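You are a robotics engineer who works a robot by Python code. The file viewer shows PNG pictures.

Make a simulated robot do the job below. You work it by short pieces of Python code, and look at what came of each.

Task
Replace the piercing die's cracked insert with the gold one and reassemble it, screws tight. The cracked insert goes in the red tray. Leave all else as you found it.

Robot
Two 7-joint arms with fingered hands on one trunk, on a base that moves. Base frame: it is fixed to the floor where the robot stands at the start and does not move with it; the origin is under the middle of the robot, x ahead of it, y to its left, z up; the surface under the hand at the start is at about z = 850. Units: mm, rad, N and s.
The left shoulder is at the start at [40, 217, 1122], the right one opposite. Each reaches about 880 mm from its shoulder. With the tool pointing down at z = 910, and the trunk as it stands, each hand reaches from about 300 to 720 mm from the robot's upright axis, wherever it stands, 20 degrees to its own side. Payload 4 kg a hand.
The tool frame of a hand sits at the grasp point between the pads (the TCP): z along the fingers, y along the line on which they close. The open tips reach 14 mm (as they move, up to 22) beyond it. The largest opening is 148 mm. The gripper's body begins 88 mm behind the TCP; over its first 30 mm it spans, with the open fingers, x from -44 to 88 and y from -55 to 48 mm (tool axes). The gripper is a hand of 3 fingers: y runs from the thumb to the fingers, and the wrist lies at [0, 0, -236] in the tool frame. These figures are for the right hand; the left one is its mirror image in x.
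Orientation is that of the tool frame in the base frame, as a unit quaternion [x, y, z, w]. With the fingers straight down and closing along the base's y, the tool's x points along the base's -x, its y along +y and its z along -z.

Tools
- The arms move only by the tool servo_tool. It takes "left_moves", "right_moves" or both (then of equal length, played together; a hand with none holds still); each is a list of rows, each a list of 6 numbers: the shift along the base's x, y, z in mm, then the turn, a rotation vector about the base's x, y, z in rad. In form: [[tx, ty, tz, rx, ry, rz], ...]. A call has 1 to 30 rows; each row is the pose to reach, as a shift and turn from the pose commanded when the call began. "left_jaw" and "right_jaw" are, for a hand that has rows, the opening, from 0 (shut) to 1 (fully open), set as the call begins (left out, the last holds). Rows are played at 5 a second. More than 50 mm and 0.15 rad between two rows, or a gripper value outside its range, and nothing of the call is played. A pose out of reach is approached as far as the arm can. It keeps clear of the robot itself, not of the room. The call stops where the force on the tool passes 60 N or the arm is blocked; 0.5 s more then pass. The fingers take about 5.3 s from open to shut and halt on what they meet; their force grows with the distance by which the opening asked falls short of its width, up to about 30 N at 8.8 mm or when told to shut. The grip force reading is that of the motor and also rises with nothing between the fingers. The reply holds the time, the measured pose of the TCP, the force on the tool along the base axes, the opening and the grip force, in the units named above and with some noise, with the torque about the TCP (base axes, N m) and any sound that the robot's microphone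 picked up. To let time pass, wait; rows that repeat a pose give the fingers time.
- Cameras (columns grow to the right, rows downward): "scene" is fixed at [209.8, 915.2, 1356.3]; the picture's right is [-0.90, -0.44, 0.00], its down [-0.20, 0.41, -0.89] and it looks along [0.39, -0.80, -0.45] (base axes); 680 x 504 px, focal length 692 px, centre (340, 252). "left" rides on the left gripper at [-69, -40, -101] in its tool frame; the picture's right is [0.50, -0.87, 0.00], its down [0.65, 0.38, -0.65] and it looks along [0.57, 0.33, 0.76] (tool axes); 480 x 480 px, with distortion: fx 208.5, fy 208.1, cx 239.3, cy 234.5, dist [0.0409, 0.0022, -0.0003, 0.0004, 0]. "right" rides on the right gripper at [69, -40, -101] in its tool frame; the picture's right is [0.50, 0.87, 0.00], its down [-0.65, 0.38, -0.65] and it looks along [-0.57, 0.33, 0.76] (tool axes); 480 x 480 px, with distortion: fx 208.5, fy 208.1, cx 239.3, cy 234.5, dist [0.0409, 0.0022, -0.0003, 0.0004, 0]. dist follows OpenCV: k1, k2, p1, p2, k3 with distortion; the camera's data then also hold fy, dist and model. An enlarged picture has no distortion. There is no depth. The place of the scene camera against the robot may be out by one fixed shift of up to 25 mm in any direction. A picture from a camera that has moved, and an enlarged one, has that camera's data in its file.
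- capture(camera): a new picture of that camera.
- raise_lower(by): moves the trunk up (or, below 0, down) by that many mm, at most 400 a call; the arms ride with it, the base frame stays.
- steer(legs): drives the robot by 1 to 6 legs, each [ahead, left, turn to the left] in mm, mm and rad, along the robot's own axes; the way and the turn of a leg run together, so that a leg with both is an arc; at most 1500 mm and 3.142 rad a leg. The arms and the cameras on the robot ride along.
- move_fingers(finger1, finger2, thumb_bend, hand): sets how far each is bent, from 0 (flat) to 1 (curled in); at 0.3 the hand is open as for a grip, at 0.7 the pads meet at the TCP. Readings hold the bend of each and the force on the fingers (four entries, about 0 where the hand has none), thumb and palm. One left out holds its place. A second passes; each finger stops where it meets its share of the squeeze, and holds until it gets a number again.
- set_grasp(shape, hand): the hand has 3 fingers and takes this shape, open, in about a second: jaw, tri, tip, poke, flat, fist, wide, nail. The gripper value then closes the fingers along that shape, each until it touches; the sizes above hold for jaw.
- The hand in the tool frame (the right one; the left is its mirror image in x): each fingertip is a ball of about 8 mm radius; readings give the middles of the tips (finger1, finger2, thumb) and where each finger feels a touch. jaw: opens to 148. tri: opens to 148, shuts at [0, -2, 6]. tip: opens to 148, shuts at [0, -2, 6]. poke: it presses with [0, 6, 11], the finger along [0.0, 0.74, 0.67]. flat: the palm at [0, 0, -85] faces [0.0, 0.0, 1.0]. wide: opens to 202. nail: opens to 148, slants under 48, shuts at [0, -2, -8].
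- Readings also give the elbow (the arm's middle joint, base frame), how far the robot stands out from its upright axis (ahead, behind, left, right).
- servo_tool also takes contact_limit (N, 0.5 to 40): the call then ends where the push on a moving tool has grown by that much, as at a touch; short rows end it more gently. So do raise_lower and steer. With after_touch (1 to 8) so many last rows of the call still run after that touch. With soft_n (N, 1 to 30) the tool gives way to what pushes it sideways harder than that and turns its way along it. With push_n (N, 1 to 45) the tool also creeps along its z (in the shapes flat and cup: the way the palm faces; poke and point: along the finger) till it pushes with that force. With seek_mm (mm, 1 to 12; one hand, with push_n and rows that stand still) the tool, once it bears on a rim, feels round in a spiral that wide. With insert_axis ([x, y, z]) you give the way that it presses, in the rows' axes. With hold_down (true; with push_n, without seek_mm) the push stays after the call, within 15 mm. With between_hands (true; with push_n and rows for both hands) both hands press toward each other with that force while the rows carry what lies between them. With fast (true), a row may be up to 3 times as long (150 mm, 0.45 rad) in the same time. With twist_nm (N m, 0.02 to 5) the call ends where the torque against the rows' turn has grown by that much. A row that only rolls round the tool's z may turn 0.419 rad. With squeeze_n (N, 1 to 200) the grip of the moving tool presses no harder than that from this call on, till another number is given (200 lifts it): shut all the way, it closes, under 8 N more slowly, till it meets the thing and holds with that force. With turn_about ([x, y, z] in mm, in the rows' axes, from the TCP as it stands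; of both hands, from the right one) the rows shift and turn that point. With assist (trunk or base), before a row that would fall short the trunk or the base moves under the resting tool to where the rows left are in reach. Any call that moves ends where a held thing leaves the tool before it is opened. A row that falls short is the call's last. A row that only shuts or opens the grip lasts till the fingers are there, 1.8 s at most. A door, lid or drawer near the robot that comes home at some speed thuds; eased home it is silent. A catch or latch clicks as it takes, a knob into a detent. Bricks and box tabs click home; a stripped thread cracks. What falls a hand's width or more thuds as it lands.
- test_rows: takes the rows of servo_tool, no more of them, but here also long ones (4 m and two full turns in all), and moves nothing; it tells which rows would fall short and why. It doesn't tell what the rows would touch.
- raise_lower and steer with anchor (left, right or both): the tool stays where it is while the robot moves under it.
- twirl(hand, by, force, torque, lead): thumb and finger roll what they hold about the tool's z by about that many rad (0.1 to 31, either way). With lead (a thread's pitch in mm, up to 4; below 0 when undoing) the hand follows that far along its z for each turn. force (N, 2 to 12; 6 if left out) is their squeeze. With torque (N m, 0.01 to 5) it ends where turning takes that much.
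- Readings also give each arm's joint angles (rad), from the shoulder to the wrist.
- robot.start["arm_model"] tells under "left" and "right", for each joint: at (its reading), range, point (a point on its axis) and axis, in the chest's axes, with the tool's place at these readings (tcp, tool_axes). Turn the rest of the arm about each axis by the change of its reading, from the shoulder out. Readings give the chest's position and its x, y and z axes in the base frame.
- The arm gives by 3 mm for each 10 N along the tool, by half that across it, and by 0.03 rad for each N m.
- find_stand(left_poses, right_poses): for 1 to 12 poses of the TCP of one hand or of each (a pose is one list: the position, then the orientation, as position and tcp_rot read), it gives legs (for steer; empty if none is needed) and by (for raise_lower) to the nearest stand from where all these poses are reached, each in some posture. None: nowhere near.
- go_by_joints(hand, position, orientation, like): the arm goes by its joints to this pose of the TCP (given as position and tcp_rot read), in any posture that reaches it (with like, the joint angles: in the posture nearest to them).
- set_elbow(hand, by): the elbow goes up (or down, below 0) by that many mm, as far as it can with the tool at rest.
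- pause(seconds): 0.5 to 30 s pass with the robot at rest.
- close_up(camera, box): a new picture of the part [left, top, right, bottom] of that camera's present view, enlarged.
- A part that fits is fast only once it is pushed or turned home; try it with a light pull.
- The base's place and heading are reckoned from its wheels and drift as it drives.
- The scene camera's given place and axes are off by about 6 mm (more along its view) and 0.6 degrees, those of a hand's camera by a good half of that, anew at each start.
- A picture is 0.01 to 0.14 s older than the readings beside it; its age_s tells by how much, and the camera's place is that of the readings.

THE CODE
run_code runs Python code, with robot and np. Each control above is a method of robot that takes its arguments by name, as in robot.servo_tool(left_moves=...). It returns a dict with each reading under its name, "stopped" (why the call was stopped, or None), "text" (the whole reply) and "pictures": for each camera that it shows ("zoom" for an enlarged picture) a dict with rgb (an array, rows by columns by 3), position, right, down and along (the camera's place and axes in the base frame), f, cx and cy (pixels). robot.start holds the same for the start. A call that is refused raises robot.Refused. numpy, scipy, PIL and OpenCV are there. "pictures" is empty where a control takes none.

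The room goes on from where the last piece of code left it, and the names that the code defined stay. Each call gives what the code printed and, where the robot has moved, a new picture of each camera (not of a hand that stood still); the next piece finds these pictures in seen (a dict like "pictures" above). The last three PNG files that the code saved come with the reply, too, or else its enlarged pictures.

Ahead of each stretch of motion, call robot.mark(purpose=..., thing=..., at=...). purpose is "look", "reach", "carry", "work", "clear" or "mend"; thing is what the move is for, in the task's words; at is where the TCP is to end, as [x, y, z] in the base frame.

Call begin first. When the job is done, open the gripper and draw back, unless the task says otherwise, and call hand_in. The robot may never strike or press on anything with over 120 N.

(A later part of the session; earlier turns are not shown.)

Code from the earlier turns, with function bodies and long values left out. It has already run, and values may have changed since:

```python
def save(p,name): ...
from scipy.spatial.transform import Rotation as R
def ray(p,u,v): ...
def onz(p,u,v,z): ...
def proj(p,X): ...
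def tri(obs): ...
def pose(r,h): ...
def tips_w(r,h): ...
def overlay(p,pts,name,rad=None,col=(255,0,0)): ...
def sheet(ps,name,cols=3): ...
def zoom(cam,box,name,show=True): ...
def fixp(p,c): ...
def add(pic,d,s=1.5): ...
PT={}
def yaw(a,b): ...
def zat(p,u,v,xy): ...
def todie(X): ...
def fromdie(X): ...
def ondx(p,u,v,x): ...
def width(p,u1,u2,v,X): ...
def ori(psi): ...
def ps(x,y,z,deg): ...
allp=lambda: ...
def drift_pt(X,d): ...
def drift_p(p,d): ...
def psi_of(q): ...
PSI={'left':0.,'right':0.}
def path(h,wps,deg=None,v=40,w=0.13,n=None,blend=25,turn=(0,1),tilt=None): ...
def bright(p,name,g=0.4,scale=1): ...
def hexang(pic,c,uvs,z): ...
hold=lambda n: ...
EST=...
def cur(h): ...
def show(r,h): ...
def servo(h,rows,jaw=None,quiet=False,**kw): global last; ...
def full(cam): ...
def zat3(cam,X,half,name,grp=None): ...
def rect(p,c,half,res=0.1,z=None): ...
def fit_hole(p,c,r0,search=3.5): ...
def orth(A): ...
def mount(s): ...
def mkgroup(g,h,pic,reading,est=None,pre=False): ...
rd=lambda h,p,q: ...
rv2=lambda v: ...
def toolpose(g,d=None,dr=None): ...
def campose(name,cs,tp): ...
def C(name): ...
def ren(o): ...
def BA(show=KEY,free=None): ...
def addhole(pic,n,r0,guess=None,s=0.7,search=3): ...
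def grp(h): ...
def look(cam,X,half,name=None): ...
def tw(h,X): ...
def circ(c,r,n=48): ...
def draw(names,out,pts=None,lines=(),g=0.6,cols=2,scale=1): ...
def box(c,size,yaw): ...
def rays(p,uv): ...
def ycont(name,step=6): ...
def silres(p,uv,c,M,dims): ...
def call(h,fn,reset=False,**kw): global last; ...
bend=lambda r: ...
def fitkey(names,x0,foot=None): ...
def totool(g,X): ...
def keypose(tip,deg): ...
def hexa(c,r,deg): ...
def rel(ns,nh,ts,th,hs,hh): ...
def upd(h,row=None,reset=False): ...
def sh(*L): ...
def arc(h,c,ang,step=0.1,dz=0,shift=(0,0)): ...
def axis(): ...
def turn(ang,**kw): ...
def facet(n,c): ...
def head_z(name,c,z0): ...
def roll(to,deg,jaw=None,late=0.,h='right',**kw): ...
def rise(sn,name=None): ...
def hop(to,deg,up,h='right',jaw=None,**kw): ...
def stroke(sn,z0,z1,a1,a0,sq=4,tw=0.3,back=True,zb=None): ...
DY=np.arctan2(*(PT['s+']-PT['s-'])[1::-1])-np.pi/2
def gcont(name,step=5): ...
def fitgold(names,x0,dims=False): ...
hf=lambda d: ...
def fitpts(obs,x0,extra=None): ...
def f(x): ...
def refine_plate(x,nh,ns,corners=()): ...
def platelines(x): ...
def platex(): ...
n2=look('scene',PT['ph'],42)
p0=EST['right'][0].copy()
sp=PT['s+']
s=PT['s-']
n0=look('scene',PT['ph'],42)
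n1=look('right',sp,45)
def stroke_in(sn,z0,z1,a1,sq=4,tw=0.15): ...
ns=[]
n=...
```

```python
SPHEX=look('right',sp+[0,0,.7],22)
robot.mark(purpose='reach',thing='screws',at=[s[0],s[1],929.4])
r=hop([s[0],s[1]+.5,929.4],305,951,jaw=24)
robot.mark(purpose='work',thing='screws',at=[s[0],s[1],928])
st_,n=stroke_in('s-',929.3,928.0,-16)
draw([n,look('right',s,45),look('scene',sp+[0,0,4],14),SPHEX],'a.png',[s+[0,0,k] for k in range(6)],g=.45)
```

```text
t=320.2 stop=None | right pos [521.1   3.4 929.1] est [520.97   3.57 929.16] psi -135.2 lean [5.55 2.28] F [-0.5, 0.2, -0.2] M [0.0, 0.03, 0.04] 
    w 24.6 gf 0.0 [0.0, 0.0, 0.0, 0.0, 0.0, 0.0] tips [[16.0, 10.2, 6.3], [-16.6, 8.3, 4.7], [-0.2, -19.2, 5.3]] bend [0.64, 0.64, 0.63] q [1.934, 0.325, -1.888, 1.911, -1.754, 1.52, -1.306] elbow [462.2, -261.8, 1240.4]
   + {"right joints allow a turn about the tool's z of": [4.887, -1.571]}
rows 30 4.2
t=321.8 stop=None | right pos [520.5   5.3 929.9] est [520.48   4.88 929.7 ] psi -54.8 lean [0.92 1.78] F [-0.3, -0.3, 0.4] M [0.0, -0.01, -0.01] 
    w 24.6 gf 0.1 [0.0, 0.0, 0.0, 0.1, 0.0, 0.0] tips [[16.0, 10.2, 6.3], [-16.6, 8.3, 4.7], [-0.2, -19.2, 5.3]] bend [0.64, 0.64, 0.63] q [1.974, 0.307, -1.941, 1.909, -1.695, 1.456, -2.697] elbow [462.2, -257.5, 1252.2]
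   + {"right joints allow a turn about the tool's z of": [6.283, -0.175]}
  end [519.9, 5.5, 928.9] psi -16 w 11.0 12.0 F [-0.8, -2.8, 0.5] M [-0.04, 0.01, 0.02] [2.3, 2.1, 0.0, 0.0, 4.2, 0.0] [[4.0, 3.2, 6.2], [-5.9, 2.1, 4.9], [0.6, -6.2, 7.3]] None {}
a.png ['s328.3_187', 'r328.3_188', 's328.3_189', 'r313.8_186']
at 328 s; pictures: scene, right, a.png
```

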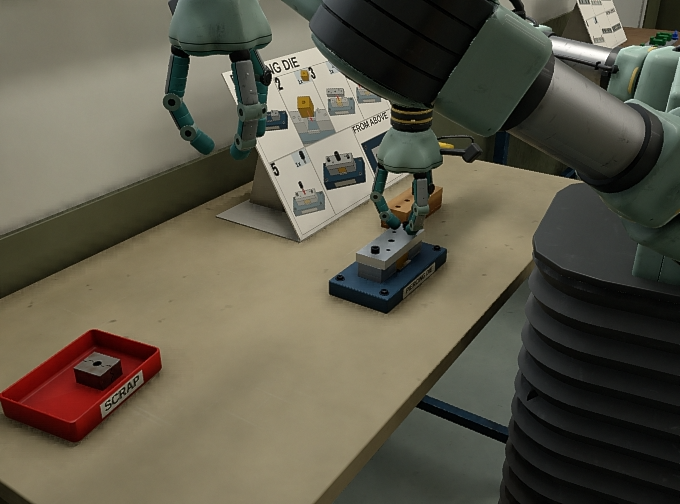

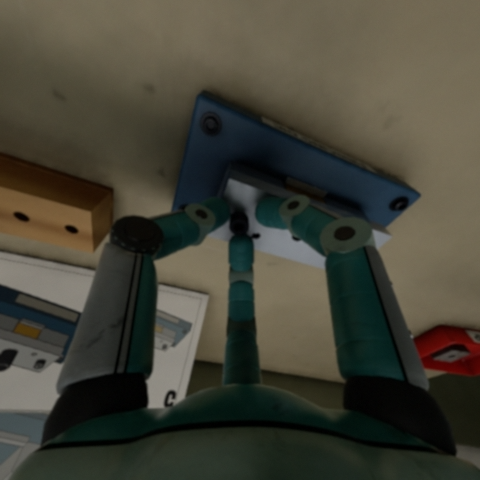

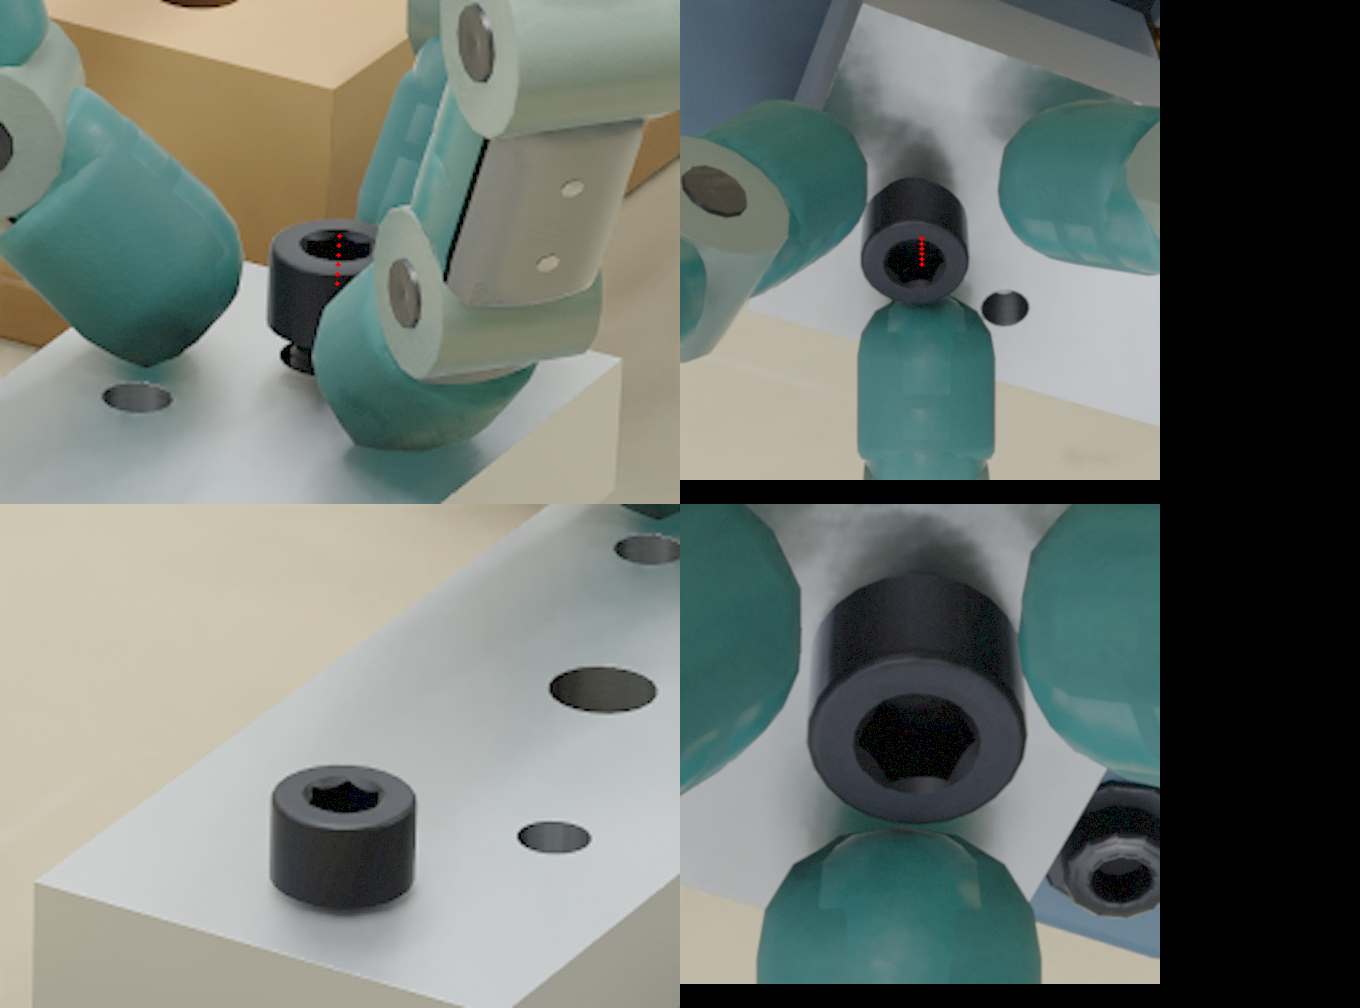

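```python
ns=[]
for z0,z1,a in [(929,928.4,-32),(928.8,928.4,-32),(928.6,928.3,-16)]:
    st_,n=stroke_in('s-',z0,z1,a); ns.append(n)
    if st_: break
SMHEX=look('right',s+[0,0,.8],22)
draw([ns[-1],SMHEX],'a.png',[s+[0,0,k] for k in range(6)],g=.45)
print('s+ hex',hexang(SPHEX,(237,239),[(178,237),(205,277),(265,281),(294,241)],921.45),facet(SPHEX,sp+[0,0,.7])[3][3])
```

```text
end [521.3, 4.5, 927.9] psi -32 w 8.0 9.6 F [-0.3, -1.7, 2.5] M [0.0, 0.0, 0.0] [2.7, 3.4, 0.1, 0.0, 4.5, 0.1] [[4.9, 2.6, 7.0], [-5.3, 1.6, 6.3], [-0.6, -5.2, 6.6]] None {}
  end [519.4, 4.4, 929.9] psi -32 w 9.1 9.1 F [0.7, 0.0, 0.9] M [0.04, -0.01, -0.01] [2.2, 3.2, 0.0, 0.0, 2.5, 0.1] [[4.8, 2.7, 7.0], [-5.6, 1.7, 7.6], [0.2, -5.2, 7.1]] None {}
  end [520.7, 3.7, 930.2] psi -16 w 9.8 9.5 F [-0.7, -1.5, 4.3] M [0.0, 0.02, -0.01] [3.5, 2.7, 0.1, 0.0, 4.1, 0.0] [[4.8, 2.7, 7.5], [-4.7, 3.2, 7.8], [0.9, -5.0, 7.1]] None {}
a.png ['s358.9_192', 'r358.9_193']
s+ hex [42.  41.1 42.5 41.9] (24.0, 12.0, 2.4)
at 359 s; pictures: scene, a.png
```

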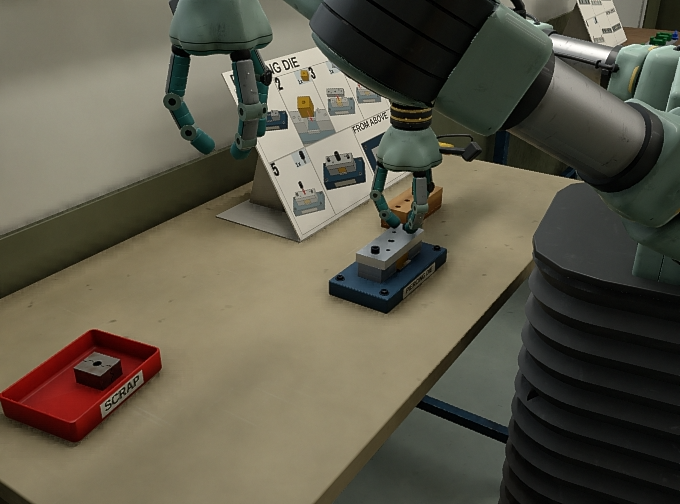

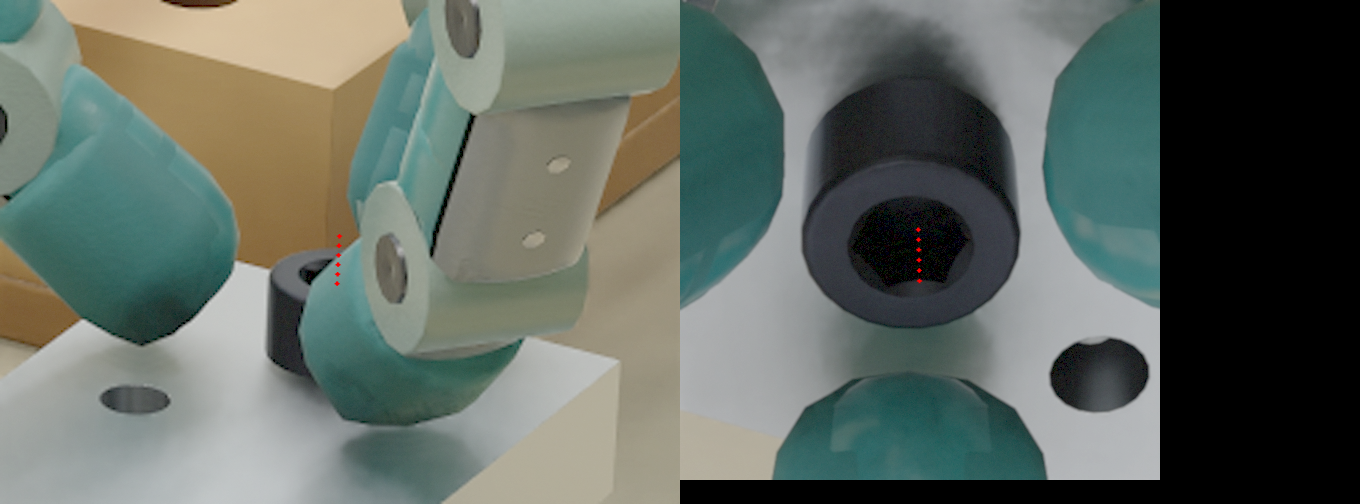

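```python
print('before',hexang(SMHEX,(230.5,247.5),[(172,253),(207,290),(264,283),(290,239)],921.7))
st_,n=stroke_in('s-',928.3,927.8,0,tw=0.12)
SMHEX=look('right',s,22)
draw([n,SMHEX],'a.png',[s+[0,0,k] for k in range(2)],g=.45)
```

```text
before [50.6 50.5 51.3 54. ]
  end [521.9, 4.3, 928.4] psi 0 w 7.9 7.5 F [0.1, -1.4, 6.9] M [-0.03, 0.01, 0.05] [8.6, 4.4, 0.0, 0.1, 8.7, 0.0] [[6.9, 3.5, 8.9], [-4.8, 1.8, 7.5], [0.8, -8.4, 8.7]] None {}
a.png ['s369.4_194', 'r369.4_195']
at 369 s; pictures: scene, right, a.png
```

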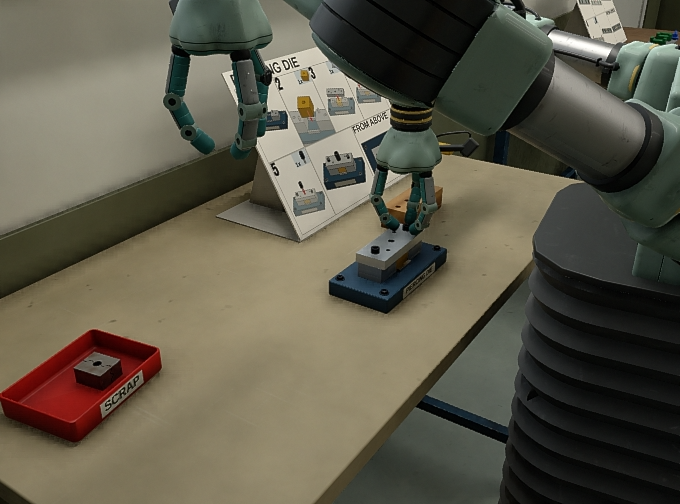

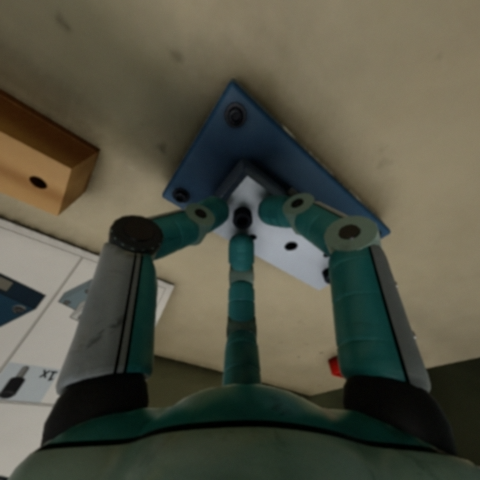

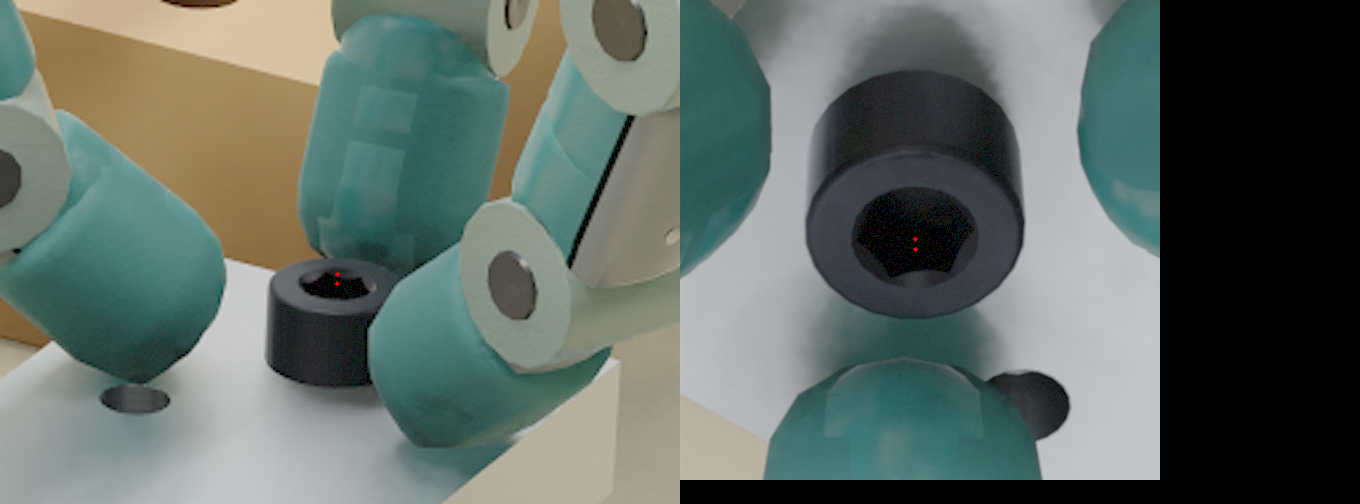

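```python
print('s- hex',hexang(SMHEX,(235,238),[(175,229),(199,276),(257,284),(294,244)],920.7),facet(SMHEX,s)[3][3])
hk=PT['hk']; hcw=np.array([hk[0],hk[1],966.8])
psi=-18; tg=hcw-ori(np.radians(psi)).apply([-15.8,6.5,6]); p0=EST['right'][0].copy()
robot.mark(purpose='reach',thing='hex key',at=list(tg))
r=servo('right',path('right',[p0+[0,0,40],tg+[0,90,42],tg+[0,1,30]],psi,n=13,blend=[15,40]),jaw=94,squeeze_n=200)
n1=look('right',hcw,85); n2=look('scene',hcw-[0,0,30],42)
x=fitkey([n1,n2],np.r_[hcw,0,0,DY],hk)
draw([n2,n1],'a.png',None)
```

```text
s- hex [49.7 53.6 51.7 53.1] (24.0, 10.0, 6.3)
t=373.1 stop=None | right pos [ 551.1 -236.9 1000.8] est [ 551.07 -236.7  1000.97] psi -18.2 lean [-0.32 -1.98] F [-0.3, 0.4, -0.6] M [-0.01, -0.03, 0.01] 
    w 93.0 gf 0.1 [0.0, 0.0, 0.0, 0.1, 0.1, 0.1] tips [[47.5, 27.0, 6.3], [-46.8, 27.0, 5.9], [0.3, -54.2, 5.6]] bend [0.45, 0.45, 0.45] q [1.923, 0.909, -1.686, 1.859, -2.011, 2.047, 2.147] elbow [361.3, -440.4, 1205.6]
   + {"right joints allow a turn about the tool's z of": [1.396, -5.236]}
key [ 567.69 -239.24  966.73] [ 5.35 -1.05 -8.17] 0.15001446107213035
a.png ['s373.1_197', 'r373.1_196']
at 373 s; pictures: scene, right, a.png
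```

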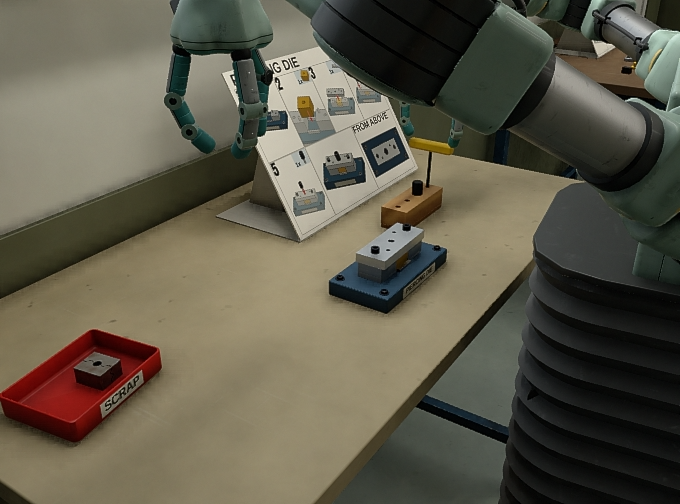

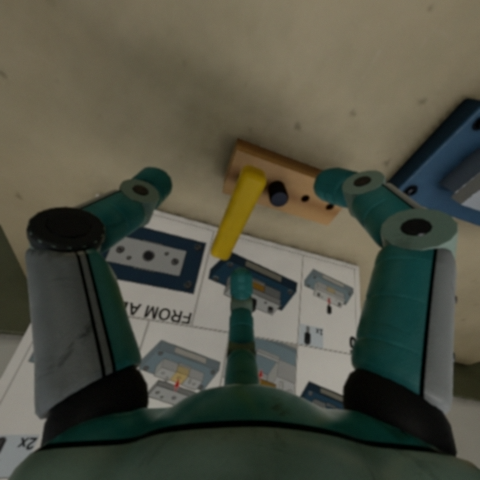

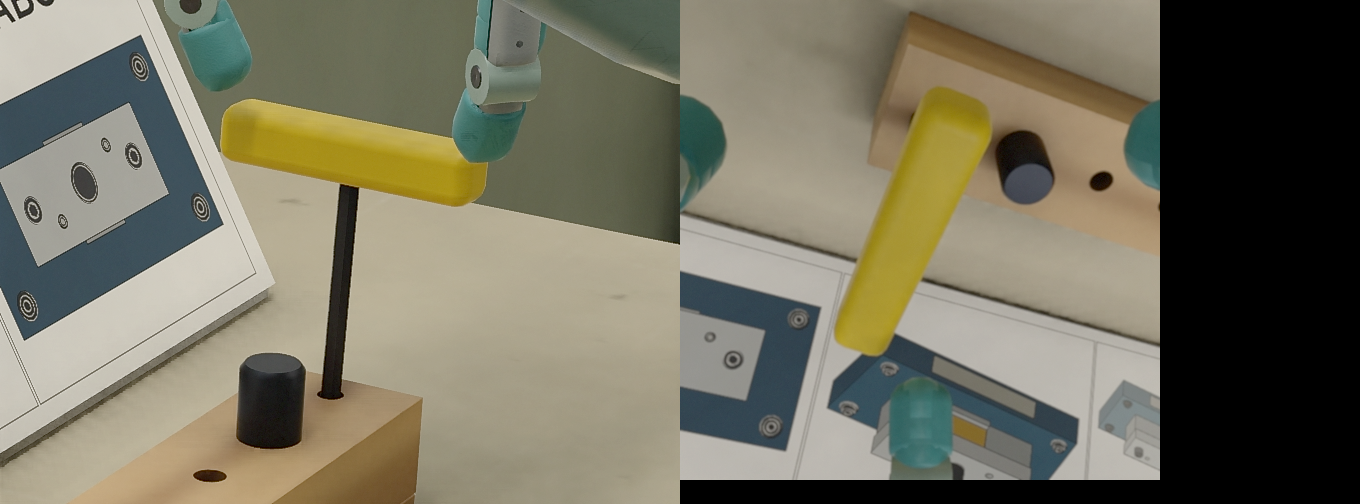

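```python
r=call('right','move_fingers',hand='right',finger1=bend(31),finger2=bend(55),thumb_bend=bend(25))
r=servo('right',path('right',[tg+[0,.3,0]],psi,n=6),contact_limit=4)
if not r['stopped']:
    r=call('right','move_fingers',hand='right',finger1=bend(22.5),finger2=bend(52.5),thumb_bend=0.698); print(r['right_force'])
n1=look('right',hcw,85); n2=look('scene',hcw-[0,0,30],42)
x=fitkey([n1,n2],np.r_[hcw,0,0,DY],hk)
draw([n2,n1],'a.png',None)
```

```text
t=374.0 stop=None | right pos [ 551.  -236.6 1000.9] est [ 551.04 -236.65 1000.94] psi -18.2 lean [-0.32 -1.98] F [-0.17, -0.2, 0.14] M [0.01, 0.03, 0.0] 
    w 36.7 gf 0.0 [0.0, 0.0, 0.0, 0.1, 0.1, 0.1] tips [[27.7, 16.0, 5.6], [-47.6, 28.2, 5.1], [-0.2, -26.9, 5.5]] bend [0.57, 0.44, 0.59] q [1.923, 0.908, -1.686, 1.859, -2.009, 2.047, 2.147] elbow [361.3, -440.4, 1205.6]
t=375.8 stop=None | right pos [ 552.5 -234.8  973.6] est [ 551.48 -235.1   973.12] psi -18.2 lean [-0.32 -1.98] F [0.2, -0.1, 1.0] M [-0.02, 0.02, 0.01] 
    w 36.2 gf 0.1 [0.1, 0.0, 0.0, 0.0, 0.1, 0.0] tips [[27.7, 16.0, 5.6], [-47.6, 28.2, 5.1], [0.2, -25.7, 6.3]] bend [0.57, 0.44, 0.6] q [1.859, 0.915, -1.681, 1.887, -2.03, 1.995, 2.194] elbow [366.4, -446.0, 1190.0]
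   + {"right joints allow a turn about the tool's z of": [1.396, -5.236]}
t=377.1 stop=None | right pos [ 552.6 -234.8  973.1] est [ 551.79 -235.01  973.11] psi -18.2 lean [-1.98  0.32] F [-0.59, -0.05, 0.56] M [0.02, 0.04, 0.01] 
    w 17.3 gf 13.6 [11.0, 2.8, 0.0, 0.0, 13.6, 0.1] tips [[20.5, 13.7, 7.3], [-46.8, 27.2, 5.3], [-0.2, -11.6, 6.5]] bend [0.61, 0.45, 0.68] q [1.859, 0.915, -1.682, 1.885, -2.03, 1.995, 2.192] elbow [366.4, -446.0, 1190.0]
   + {'right_touch': [[19.9, 8.0, 5.9], [-48.1, 20.4, 4.9], [1.1, -7.1, 6.6]]}
[-0.4, 1.0, 0.7]
key [ 570.24 -234.63  966.65] [ 2.16  0.45 -6.87] 0.1564824415663315
a.png ['s377.1_199', 'r377.1_198']
at 377 s; pictures: scene, right, a.png
```

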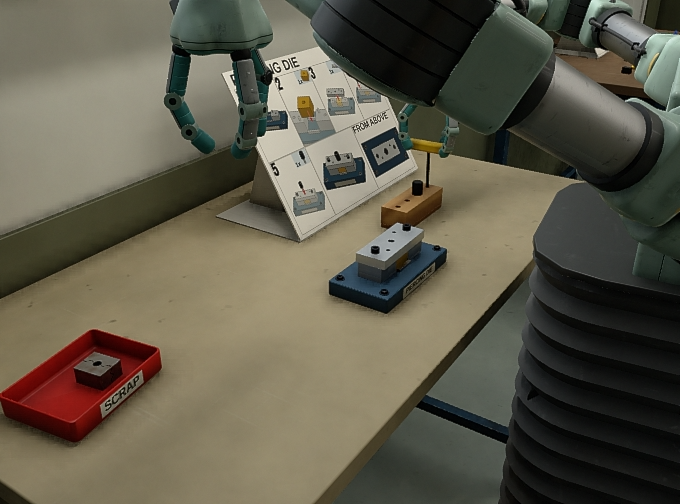

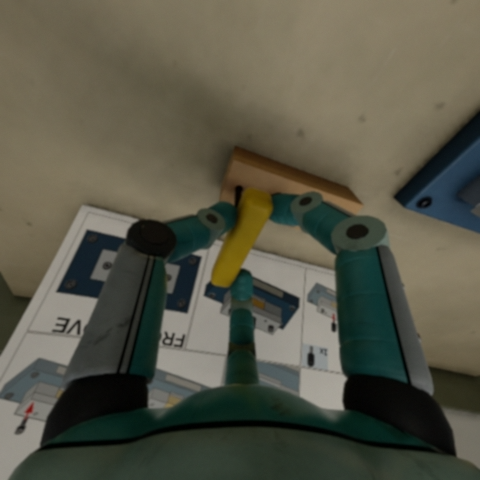

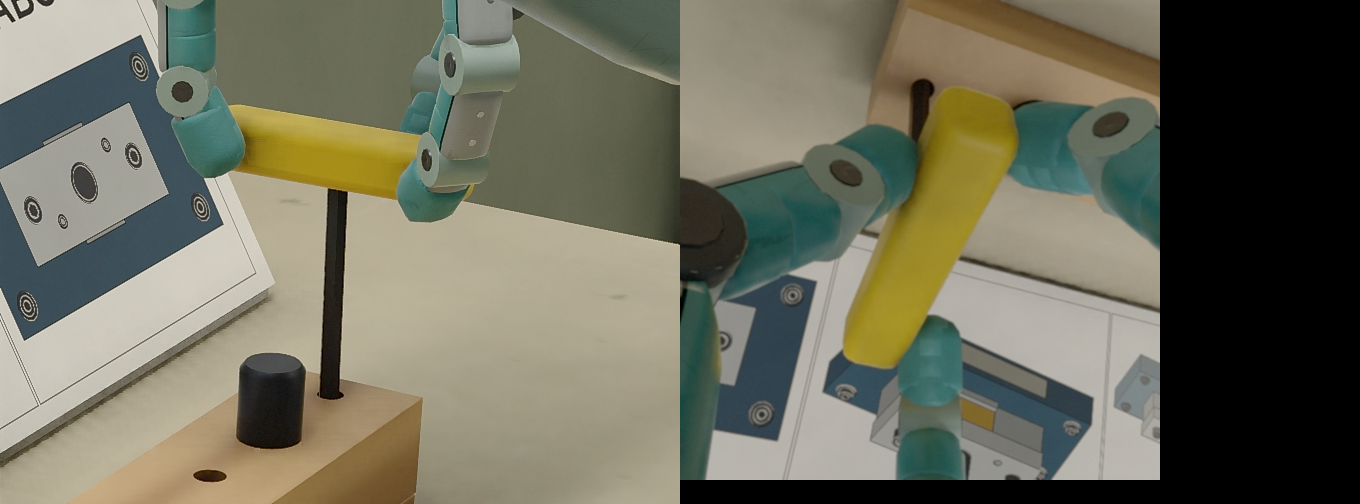

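```python
KH=totool(grp('right'),x[:3]); print(KH)
robot.mark(purpose='carry',thing='hex key',at=[sp[0],sp[1]+19,1033])
r=servo('right',[[0,0,z,0,0,0] for z in [3,9,18,28,38,46]],contact_limit=8)
X=np.array([hk[0],hk[1],905.])
n3=look('right',X,20); n4=look('scene',X,12)
draw([n4,n3],'a.png',[X],g=0.45)
```

```text
[-17.23   6.13   5.95]
t=379.5 stop=None | right pos [ 551.5 -236.  1018. ] est [ 551.68 -235.41 1018.67] psi -18.2 lean [-0.32 -1.98] F [0.7, 0.5, -0.1] M [0.0, 0.0, 0.01] 
    w 17.3 gf 14.0 [11.0, 2.8, 0.0, 0.0, 13.9, 0.0] tips [[19.9, 12.9, 6.2], [-46.8, 27.2, 5.3], [-0.2, -11.6, 6.5]] bend [0.61, 0.45, 0.68] q [1.958, 0.897, -1.681, 1.838, -2.002, 2.091, 2.117] elbow [360.6, -441.2, 1216.9]
   + {'right_touch': [[19.4, 7.8, 5.5], [-47.8, 20.6, 5.3], [0.9, -7.4, 6.7]], "right joints allow a turn about the tool's z of": [1.396, -5.061]}
a.png ['s379.5_201', 'r379.5_200']
at 379 s; pictures: scene, right, a.png
```

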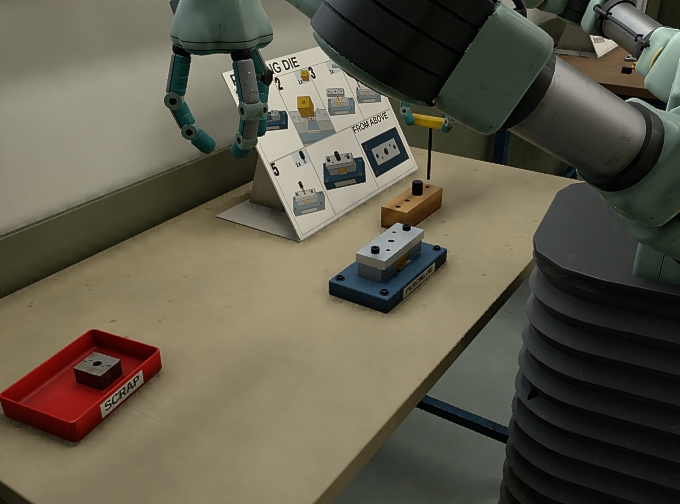

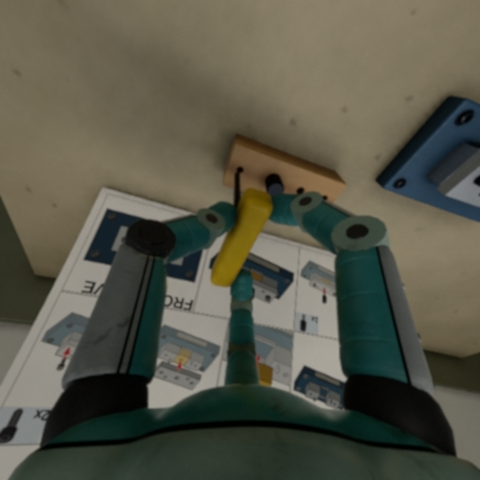

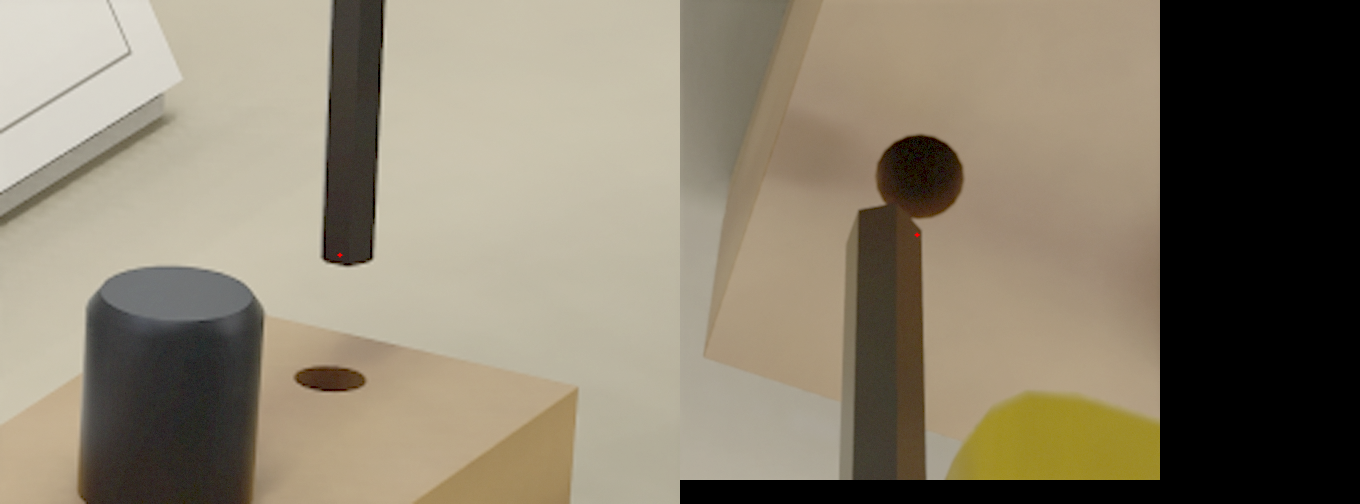

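```python
X,e=tri([(C(n4),347.5,259),(C(n3),203.5,239)]); Xh=onz(C(n3),203.5,239,X[2]); ha=hexang(n3,(203.5,239),[(166,246),(179,211),(217,204),(241,232)],X[2])
KT=totool(grp('right'),Xh); KHEX=np.mean(ha)-np.degrees(psi_of(R.from_matrix(toolpose(grp('right'))[1]))); print(X,e,KT,ha,KHEX)
psi=42-KHEX+300; mid,tlm=keypose(sp+[-4,-25,24],190); tg,tl=keypose(sp+[0,0,.75+3],psi); print(psi,tg,tl)
p0=EST['right'][0].copy()
r=servo('right',path('right',[p0+[0,12,40],mid],190,tilt=tlm,blend=18,w=.142),quiet=True)
r=servo('right',path('right',[tg+[0,0,7],tg],psi,tilt=tl,blend=4,w=.142,turn=(0,.85)))
n3=look('right',sp+[0,0,2],20); n4=look('scene',sp+[0,0,4],12)
draw([n4,n3],'a.png',[tw('right',KT)],g=0.45); print(tw('right',KT))
```

```text
[ 568.55 -237.17  903.78] [0.8, 0.8] [-16.74   4.42 114.8 ] [53.2 51.3 51.6 53.2] 70.48760514082798
271.512394859172 [ 526.71  114.13 1039.09] [-0.   -0.02 -0.  ]
t=389.5 stop=None | right pos [ 525.   114.3 1038.1] est [ 525.57  114.24 1038.43] psi -88.4 lean [11.35 -2.67] F [0.7, -0.5, -0.2] M [0.02, 0.0, 0.01] 
    w 17.3 gf 14.1 [11.2, 2.8, 0.0, 0.0, 14.0, 0.0] tips [[19.9, 12.9, 6.2], [-46.8, 27.2, 5.3], [-0.2, -11.6, 6.5]] bend [0.61, 0.45, 0.68] q [2.054, 0.04, -1.712, 1.543, -1.651, 1.778, -2.281] elbow [453.6, -161.1, 1288.4]
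   + {'right_touch': [[19.7, 8.4, 6.5], [-48.0, 21.0, 5.2], [1.0, -6.1, 6.7]], "right joints allow a turn about the tool's z of": [5.411, -0.698]}
a.png ['s389.5_203', 'r389.5_202']
[532.18  96.7  923.66]
at 389 s; pictures: scene, right, a.png
```

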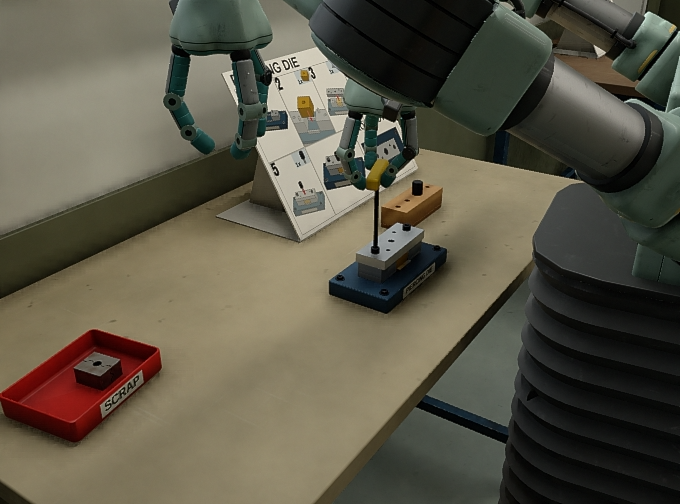

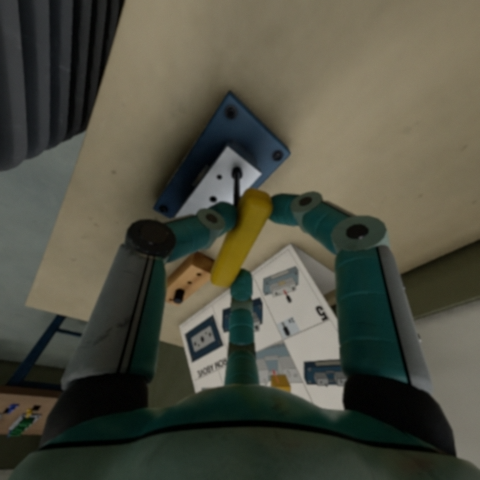

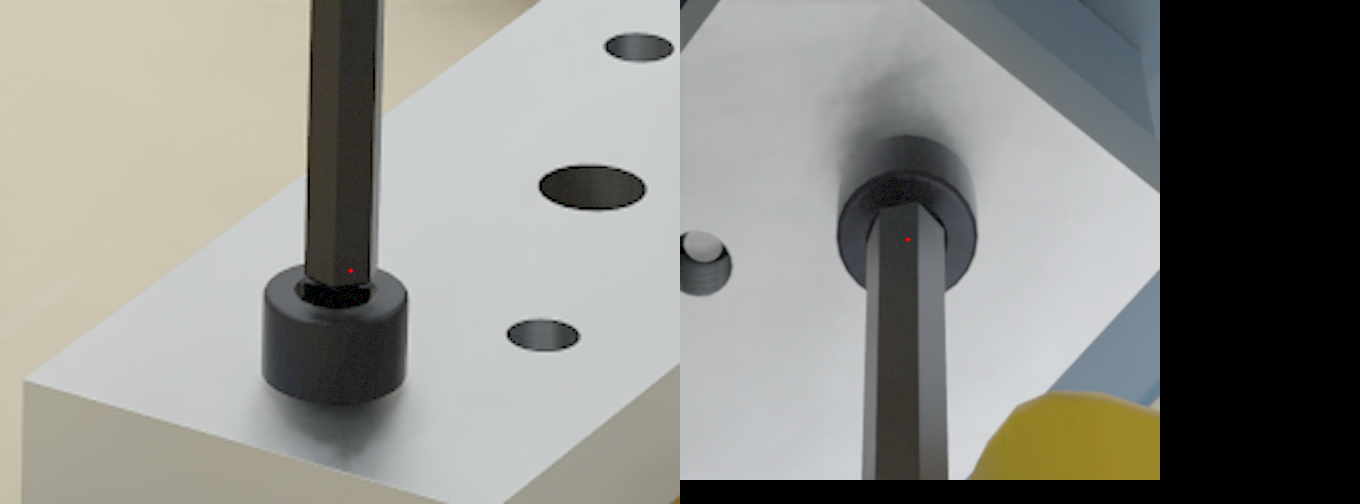

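```python
d=rel(n4,n3,(340,274.5),(225.5,238),(336,292),(227,236.5)); dx,dy=d[:2]*.8
robot.mark(purpose='work',thing='screws',at=list(EST['right'][0]+[dx,dy,-6]))
r=servo('right',sh([dx,dy,-.4],[dx,dy,-1.2],[dx,dy,-2],[dx,dy,-2.8],[dx,dy,-3.6],[dx,dy,-3.6]))
n3=look('right',sp+[0,0,2],20); n4=look('scene',sp+[0,0,4],12)
draw([n4,n3],'a.png',[tw('right',KT)],g=0.45); print(tw('right',KT))
```

```text
tip [532.65  96.59 923.01] [0.5, 0.5] hole [533.25  95.91 920.82] [0.6, 0.6] hole-tip [ 0.6  -0.69 -2.2 ]
t=390.7 stop=None | right pos [ 525.9  114.8 1035.7] est [ 525.99  114.16 1035.19] psi -88.4 lean [12.79 -4.06] F [-0.1, 0.3, 0.3] M [-0.01, -0.04, -0.01] 
    w 17.3 gf 14.1 [11.3, 3.0, 0.1, 0.0, 13.9, 0.1] tips [[19.9, 12.9, 6.2], [-46.8, 27.2, 5.3], [-0.2, -11.6, 6.5]] bend [0.61, 0.45, 0.68] q [2.051, 0.038, -1.716, 1.545, -1.655, 1.773, -2.278] elbow [454.2, -159.5, 1287.3]
   + {'right_touch': [[18.8, 8.3, 5.8], [-48.0, 21.2, 4.1], [0.7, -7.2, 6.3]], "right joints allow a turn about the tool's z of": [5.76, -0.698]}
a.png ['s390.7_205', 'r390.7_204']
[532.66  96.72 920.29]
at 391 s; pictures: scene, right, a.png
```

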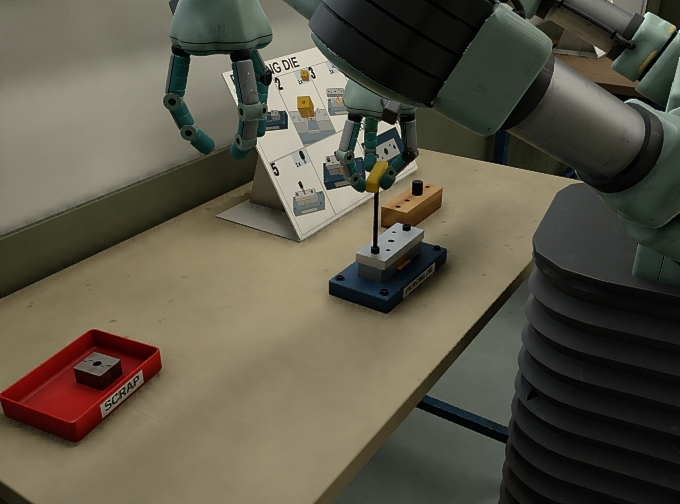

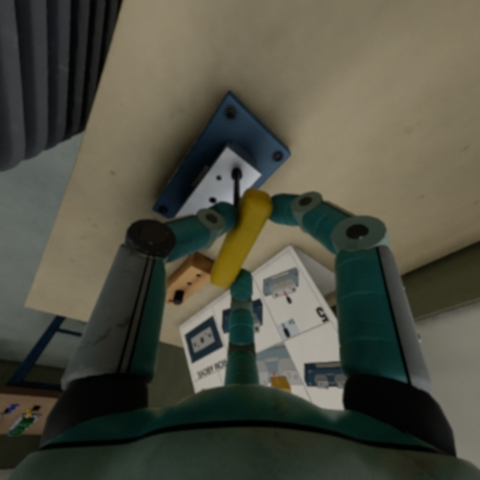

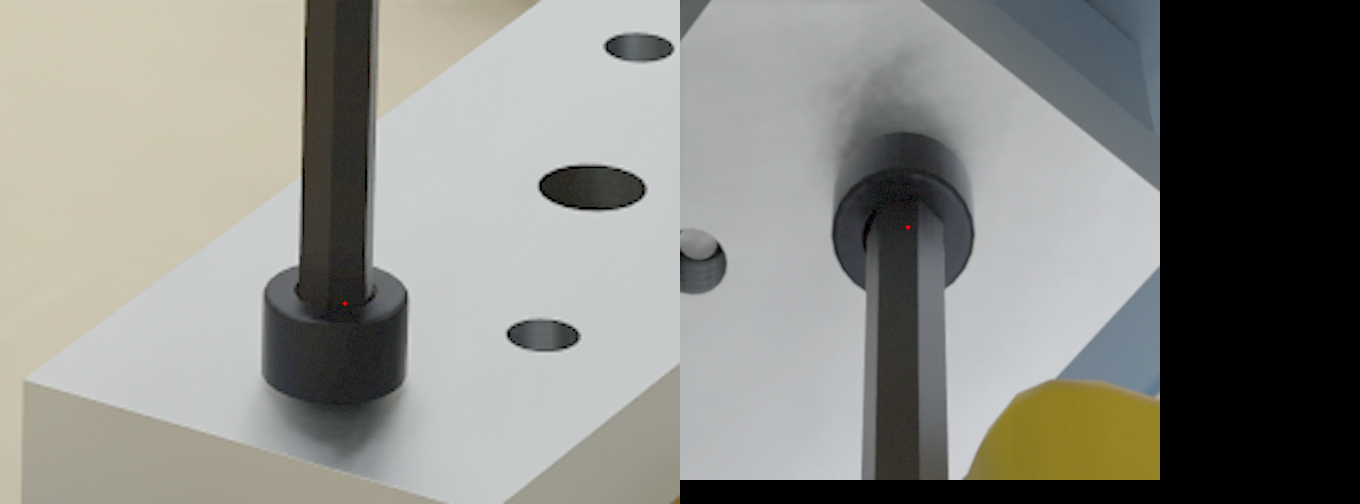

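```python
r=servo('right',sh([0,0,-1.8],[0,0,-3.5]),quiet=True); print(r['right_force'])
def cturn(c,ang,step,dz,tw):
    return turn(ang,step=step,dz=dz,shift=tuple(np.clip((c-axis())[:2],-2,2)),twist_nm=tw)
r=cturn(sp,-2.8,0.13,-.6,0.25)
if not r['stopped']: r=cturn(sp,-1.5,0.05,-.25,0.25)
n3=look('right',sp,16); print(facet(n3,sp)[3][3])
n1=look('right',tw('right',KH),85); n2=look('scene',sp+[0,0,55],55); n4=look('scene',sp+[0,0,4],12)
x=fitkey([n1,n2],np.r_[tw('right',KH),0,0,PSI['right']+.18],sp)
draw([n2,n1,n4,n3],'a.png',None,g=0.6)
```

```text
[0.8, -0.3, 1.7]
t=396.5 stop=None | right pos [ 545.7   83.5 1031.1] est [ 545.6    83.4  1031.03] psi 111.2 lean [-12.25  -3.73] F [-0.6, 0.5, 0.9] M [0.03, 0.02, 0.05] 
    w 17.2 gf 14.1 [11.4, 3.2, 0.0, 0.0, 14.1, 0.0] tips [[19.9, 12.9, 6.2], [-46.8, 27.2, 5.3], [-0.2, -11.6, 6.5]] bend [0.61, 0.45, 0.68] q [1.979, 0.113, -1.667, 1.532, -1.756, 1.878, 0.419] elbow [464.1, -186.8, 1265.5]
   + {'right_touch': [[19.7, 8.6, 6.4], [-47.7, 20.7, 5.0], [1.5, -6.7, 5.6]], "right joints allow a turn about the tool's z of": [3.142, -3.316]}
t=402.8 stop=None | right pos [ 520.8   84.1 1031. ] est [ 520.66   84.09 1030.92] psi 25.7 lean [-8.96 12.32] F [0.2, 0.4, -0.1] M [0.04, -0.01, 0.05] 
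    w 17.2 gf 14.2 [11.2, 3.0, 0.1, 0.0, 14.1, 0.0] tips [[19.9, 12.9, 6.2], [-46.8, 27.2, 5.3], [-0.2, -11.6, 6.5]] bend [0.61, 0.45, 0.68] q [1.899, 0.141, -1.527, 1.648, -1.887, 1.977, 1.995] elbow [470.3, -193.4, 1244.3]
   + {'right_touch': [[19.2, 7.8, 6.0], [-47.3, 21.1, 5.0], [1.5, -7.5, 6.3]], "right joints allow a turn about the tool's z of": [1.047, -4.887]}
(24.0, 11.0, 10.9)
key [ 533.99   97.07 1025.13] [ 2.85  2.41 36.55] 0.15453077255836511
a.png ['s402.8_208', 'r402.8_207', 's402.8_209', 'r402.8_206']
at 403 s; pictures: scene, right, a.png
```

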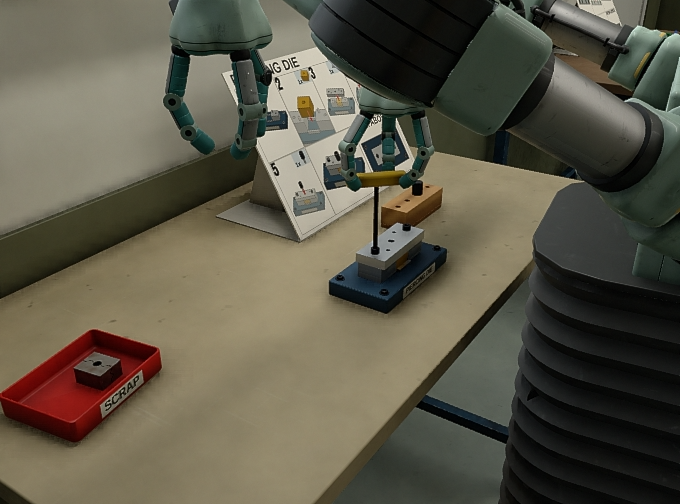

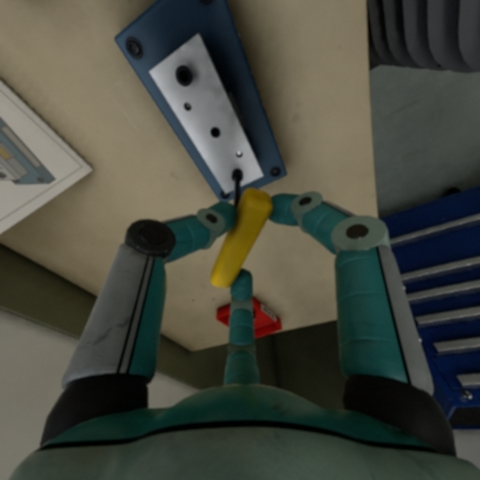

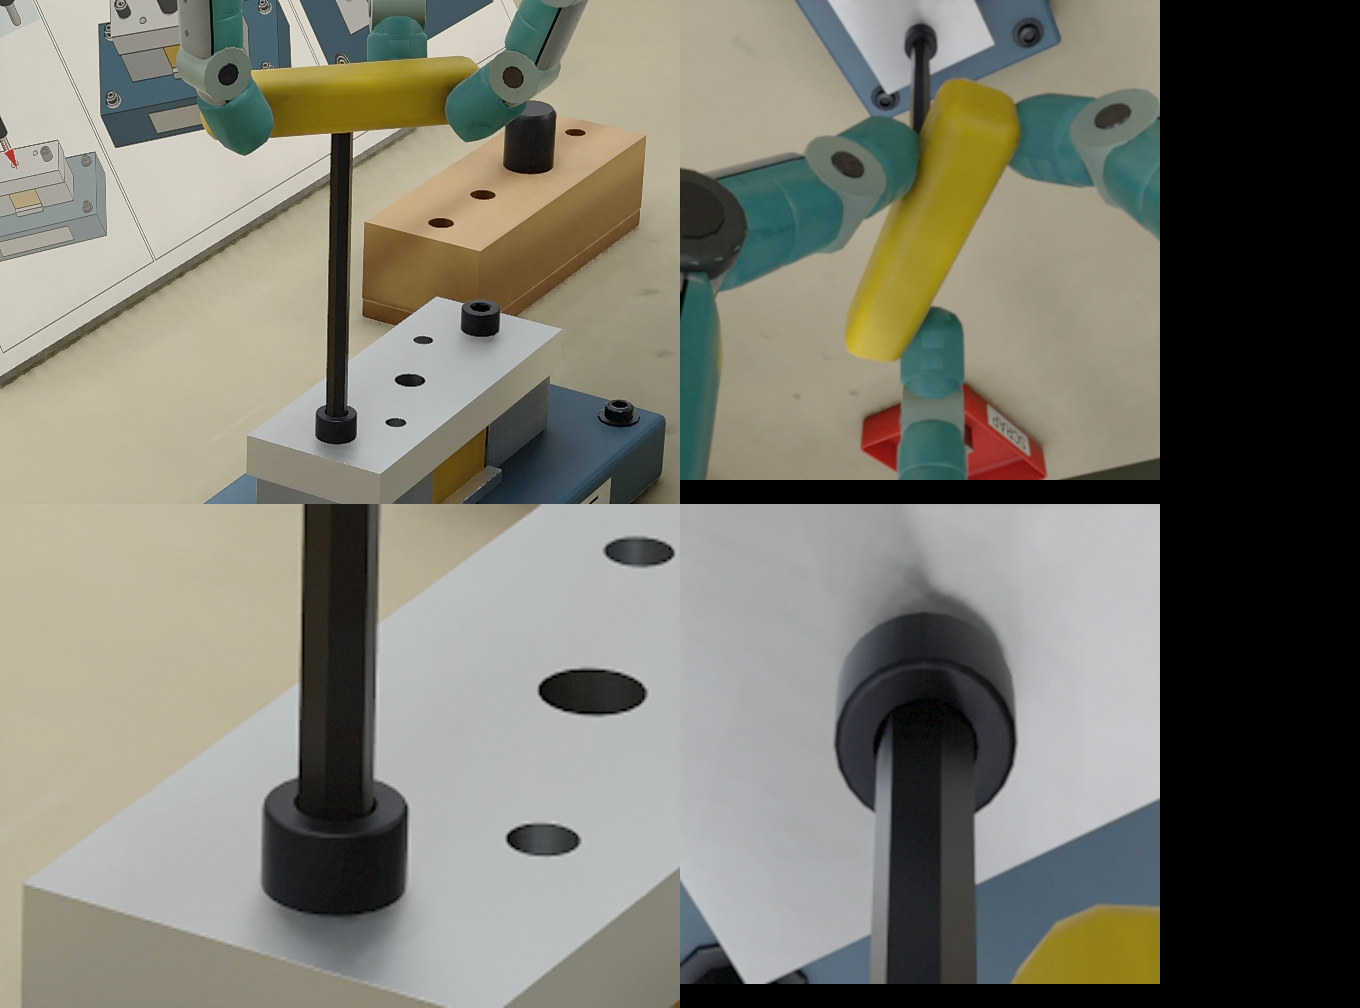

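```python
print(head_z('s55.2_86',sp,920.7),head_z(n4,sp,920.7))
r=cturn(sp,-1.0,0.05,-.2,0.25)
n3=look('right',sp,16); print(facet(n3,sp)[3][3])
n1=look('right',tw('right',KH),85); n2=look('scene',sp+[0,0,55],55); n4=look('scene',sp+[0,0,4],12)
x=fitkey([n1,n2],np.r_[tw('right',KH),0,0,PSI['right']+.18],sp); print(head_z(n4,sp,920.7))
draw([n2,n1,n4,n3],'a.png',None,g=0.6)
```

```text
[920.78 920.74] [920.76 920.72]
t=407.4 stop=None | right pos [ 514.   101.3 1030.5] est [ 514.66  101.1  1030.6 ] psi -31.8 lean [ 5.21 10.99] F [-1.0, 0.3, 2.2] M [0.04, -0.01, 0.2] 
    w 17.3 gf 11.6 [7.0, 5.1, 0.0, 0.1, 12.2, 0.0] tips [[19.6, 14.2, 6.8], [-48.0, 28.2, 7.0], [-0.5, -12.4, 7.0]] bend [0.61, 0.44, 0.69] q [1.845, 0.091, -1.449, 1.635, -2.0, 2.077, 2.995] elbow [478.0, -179.1, 1223.6]
   + {'right_touch': [[18.7, 8.1, 7.8], [-48.8, 22.2, 6.8], [1.1, -7.2, 7.0]], "right joints allow a turn about the tool's z of": [0.524, -5.934]}
(24.0, 9.0, 0.9)
key [ 534.2    97.44 1024.86] [  5.06  -1.77 -19.86] 0.15394391828514342
[920.58 920.64]
a.png ['s407.4_212', 'r407.4_211', 's407.4_213', 'r407.4_210']
at 407 s; pictures: scene, right, a.png
```

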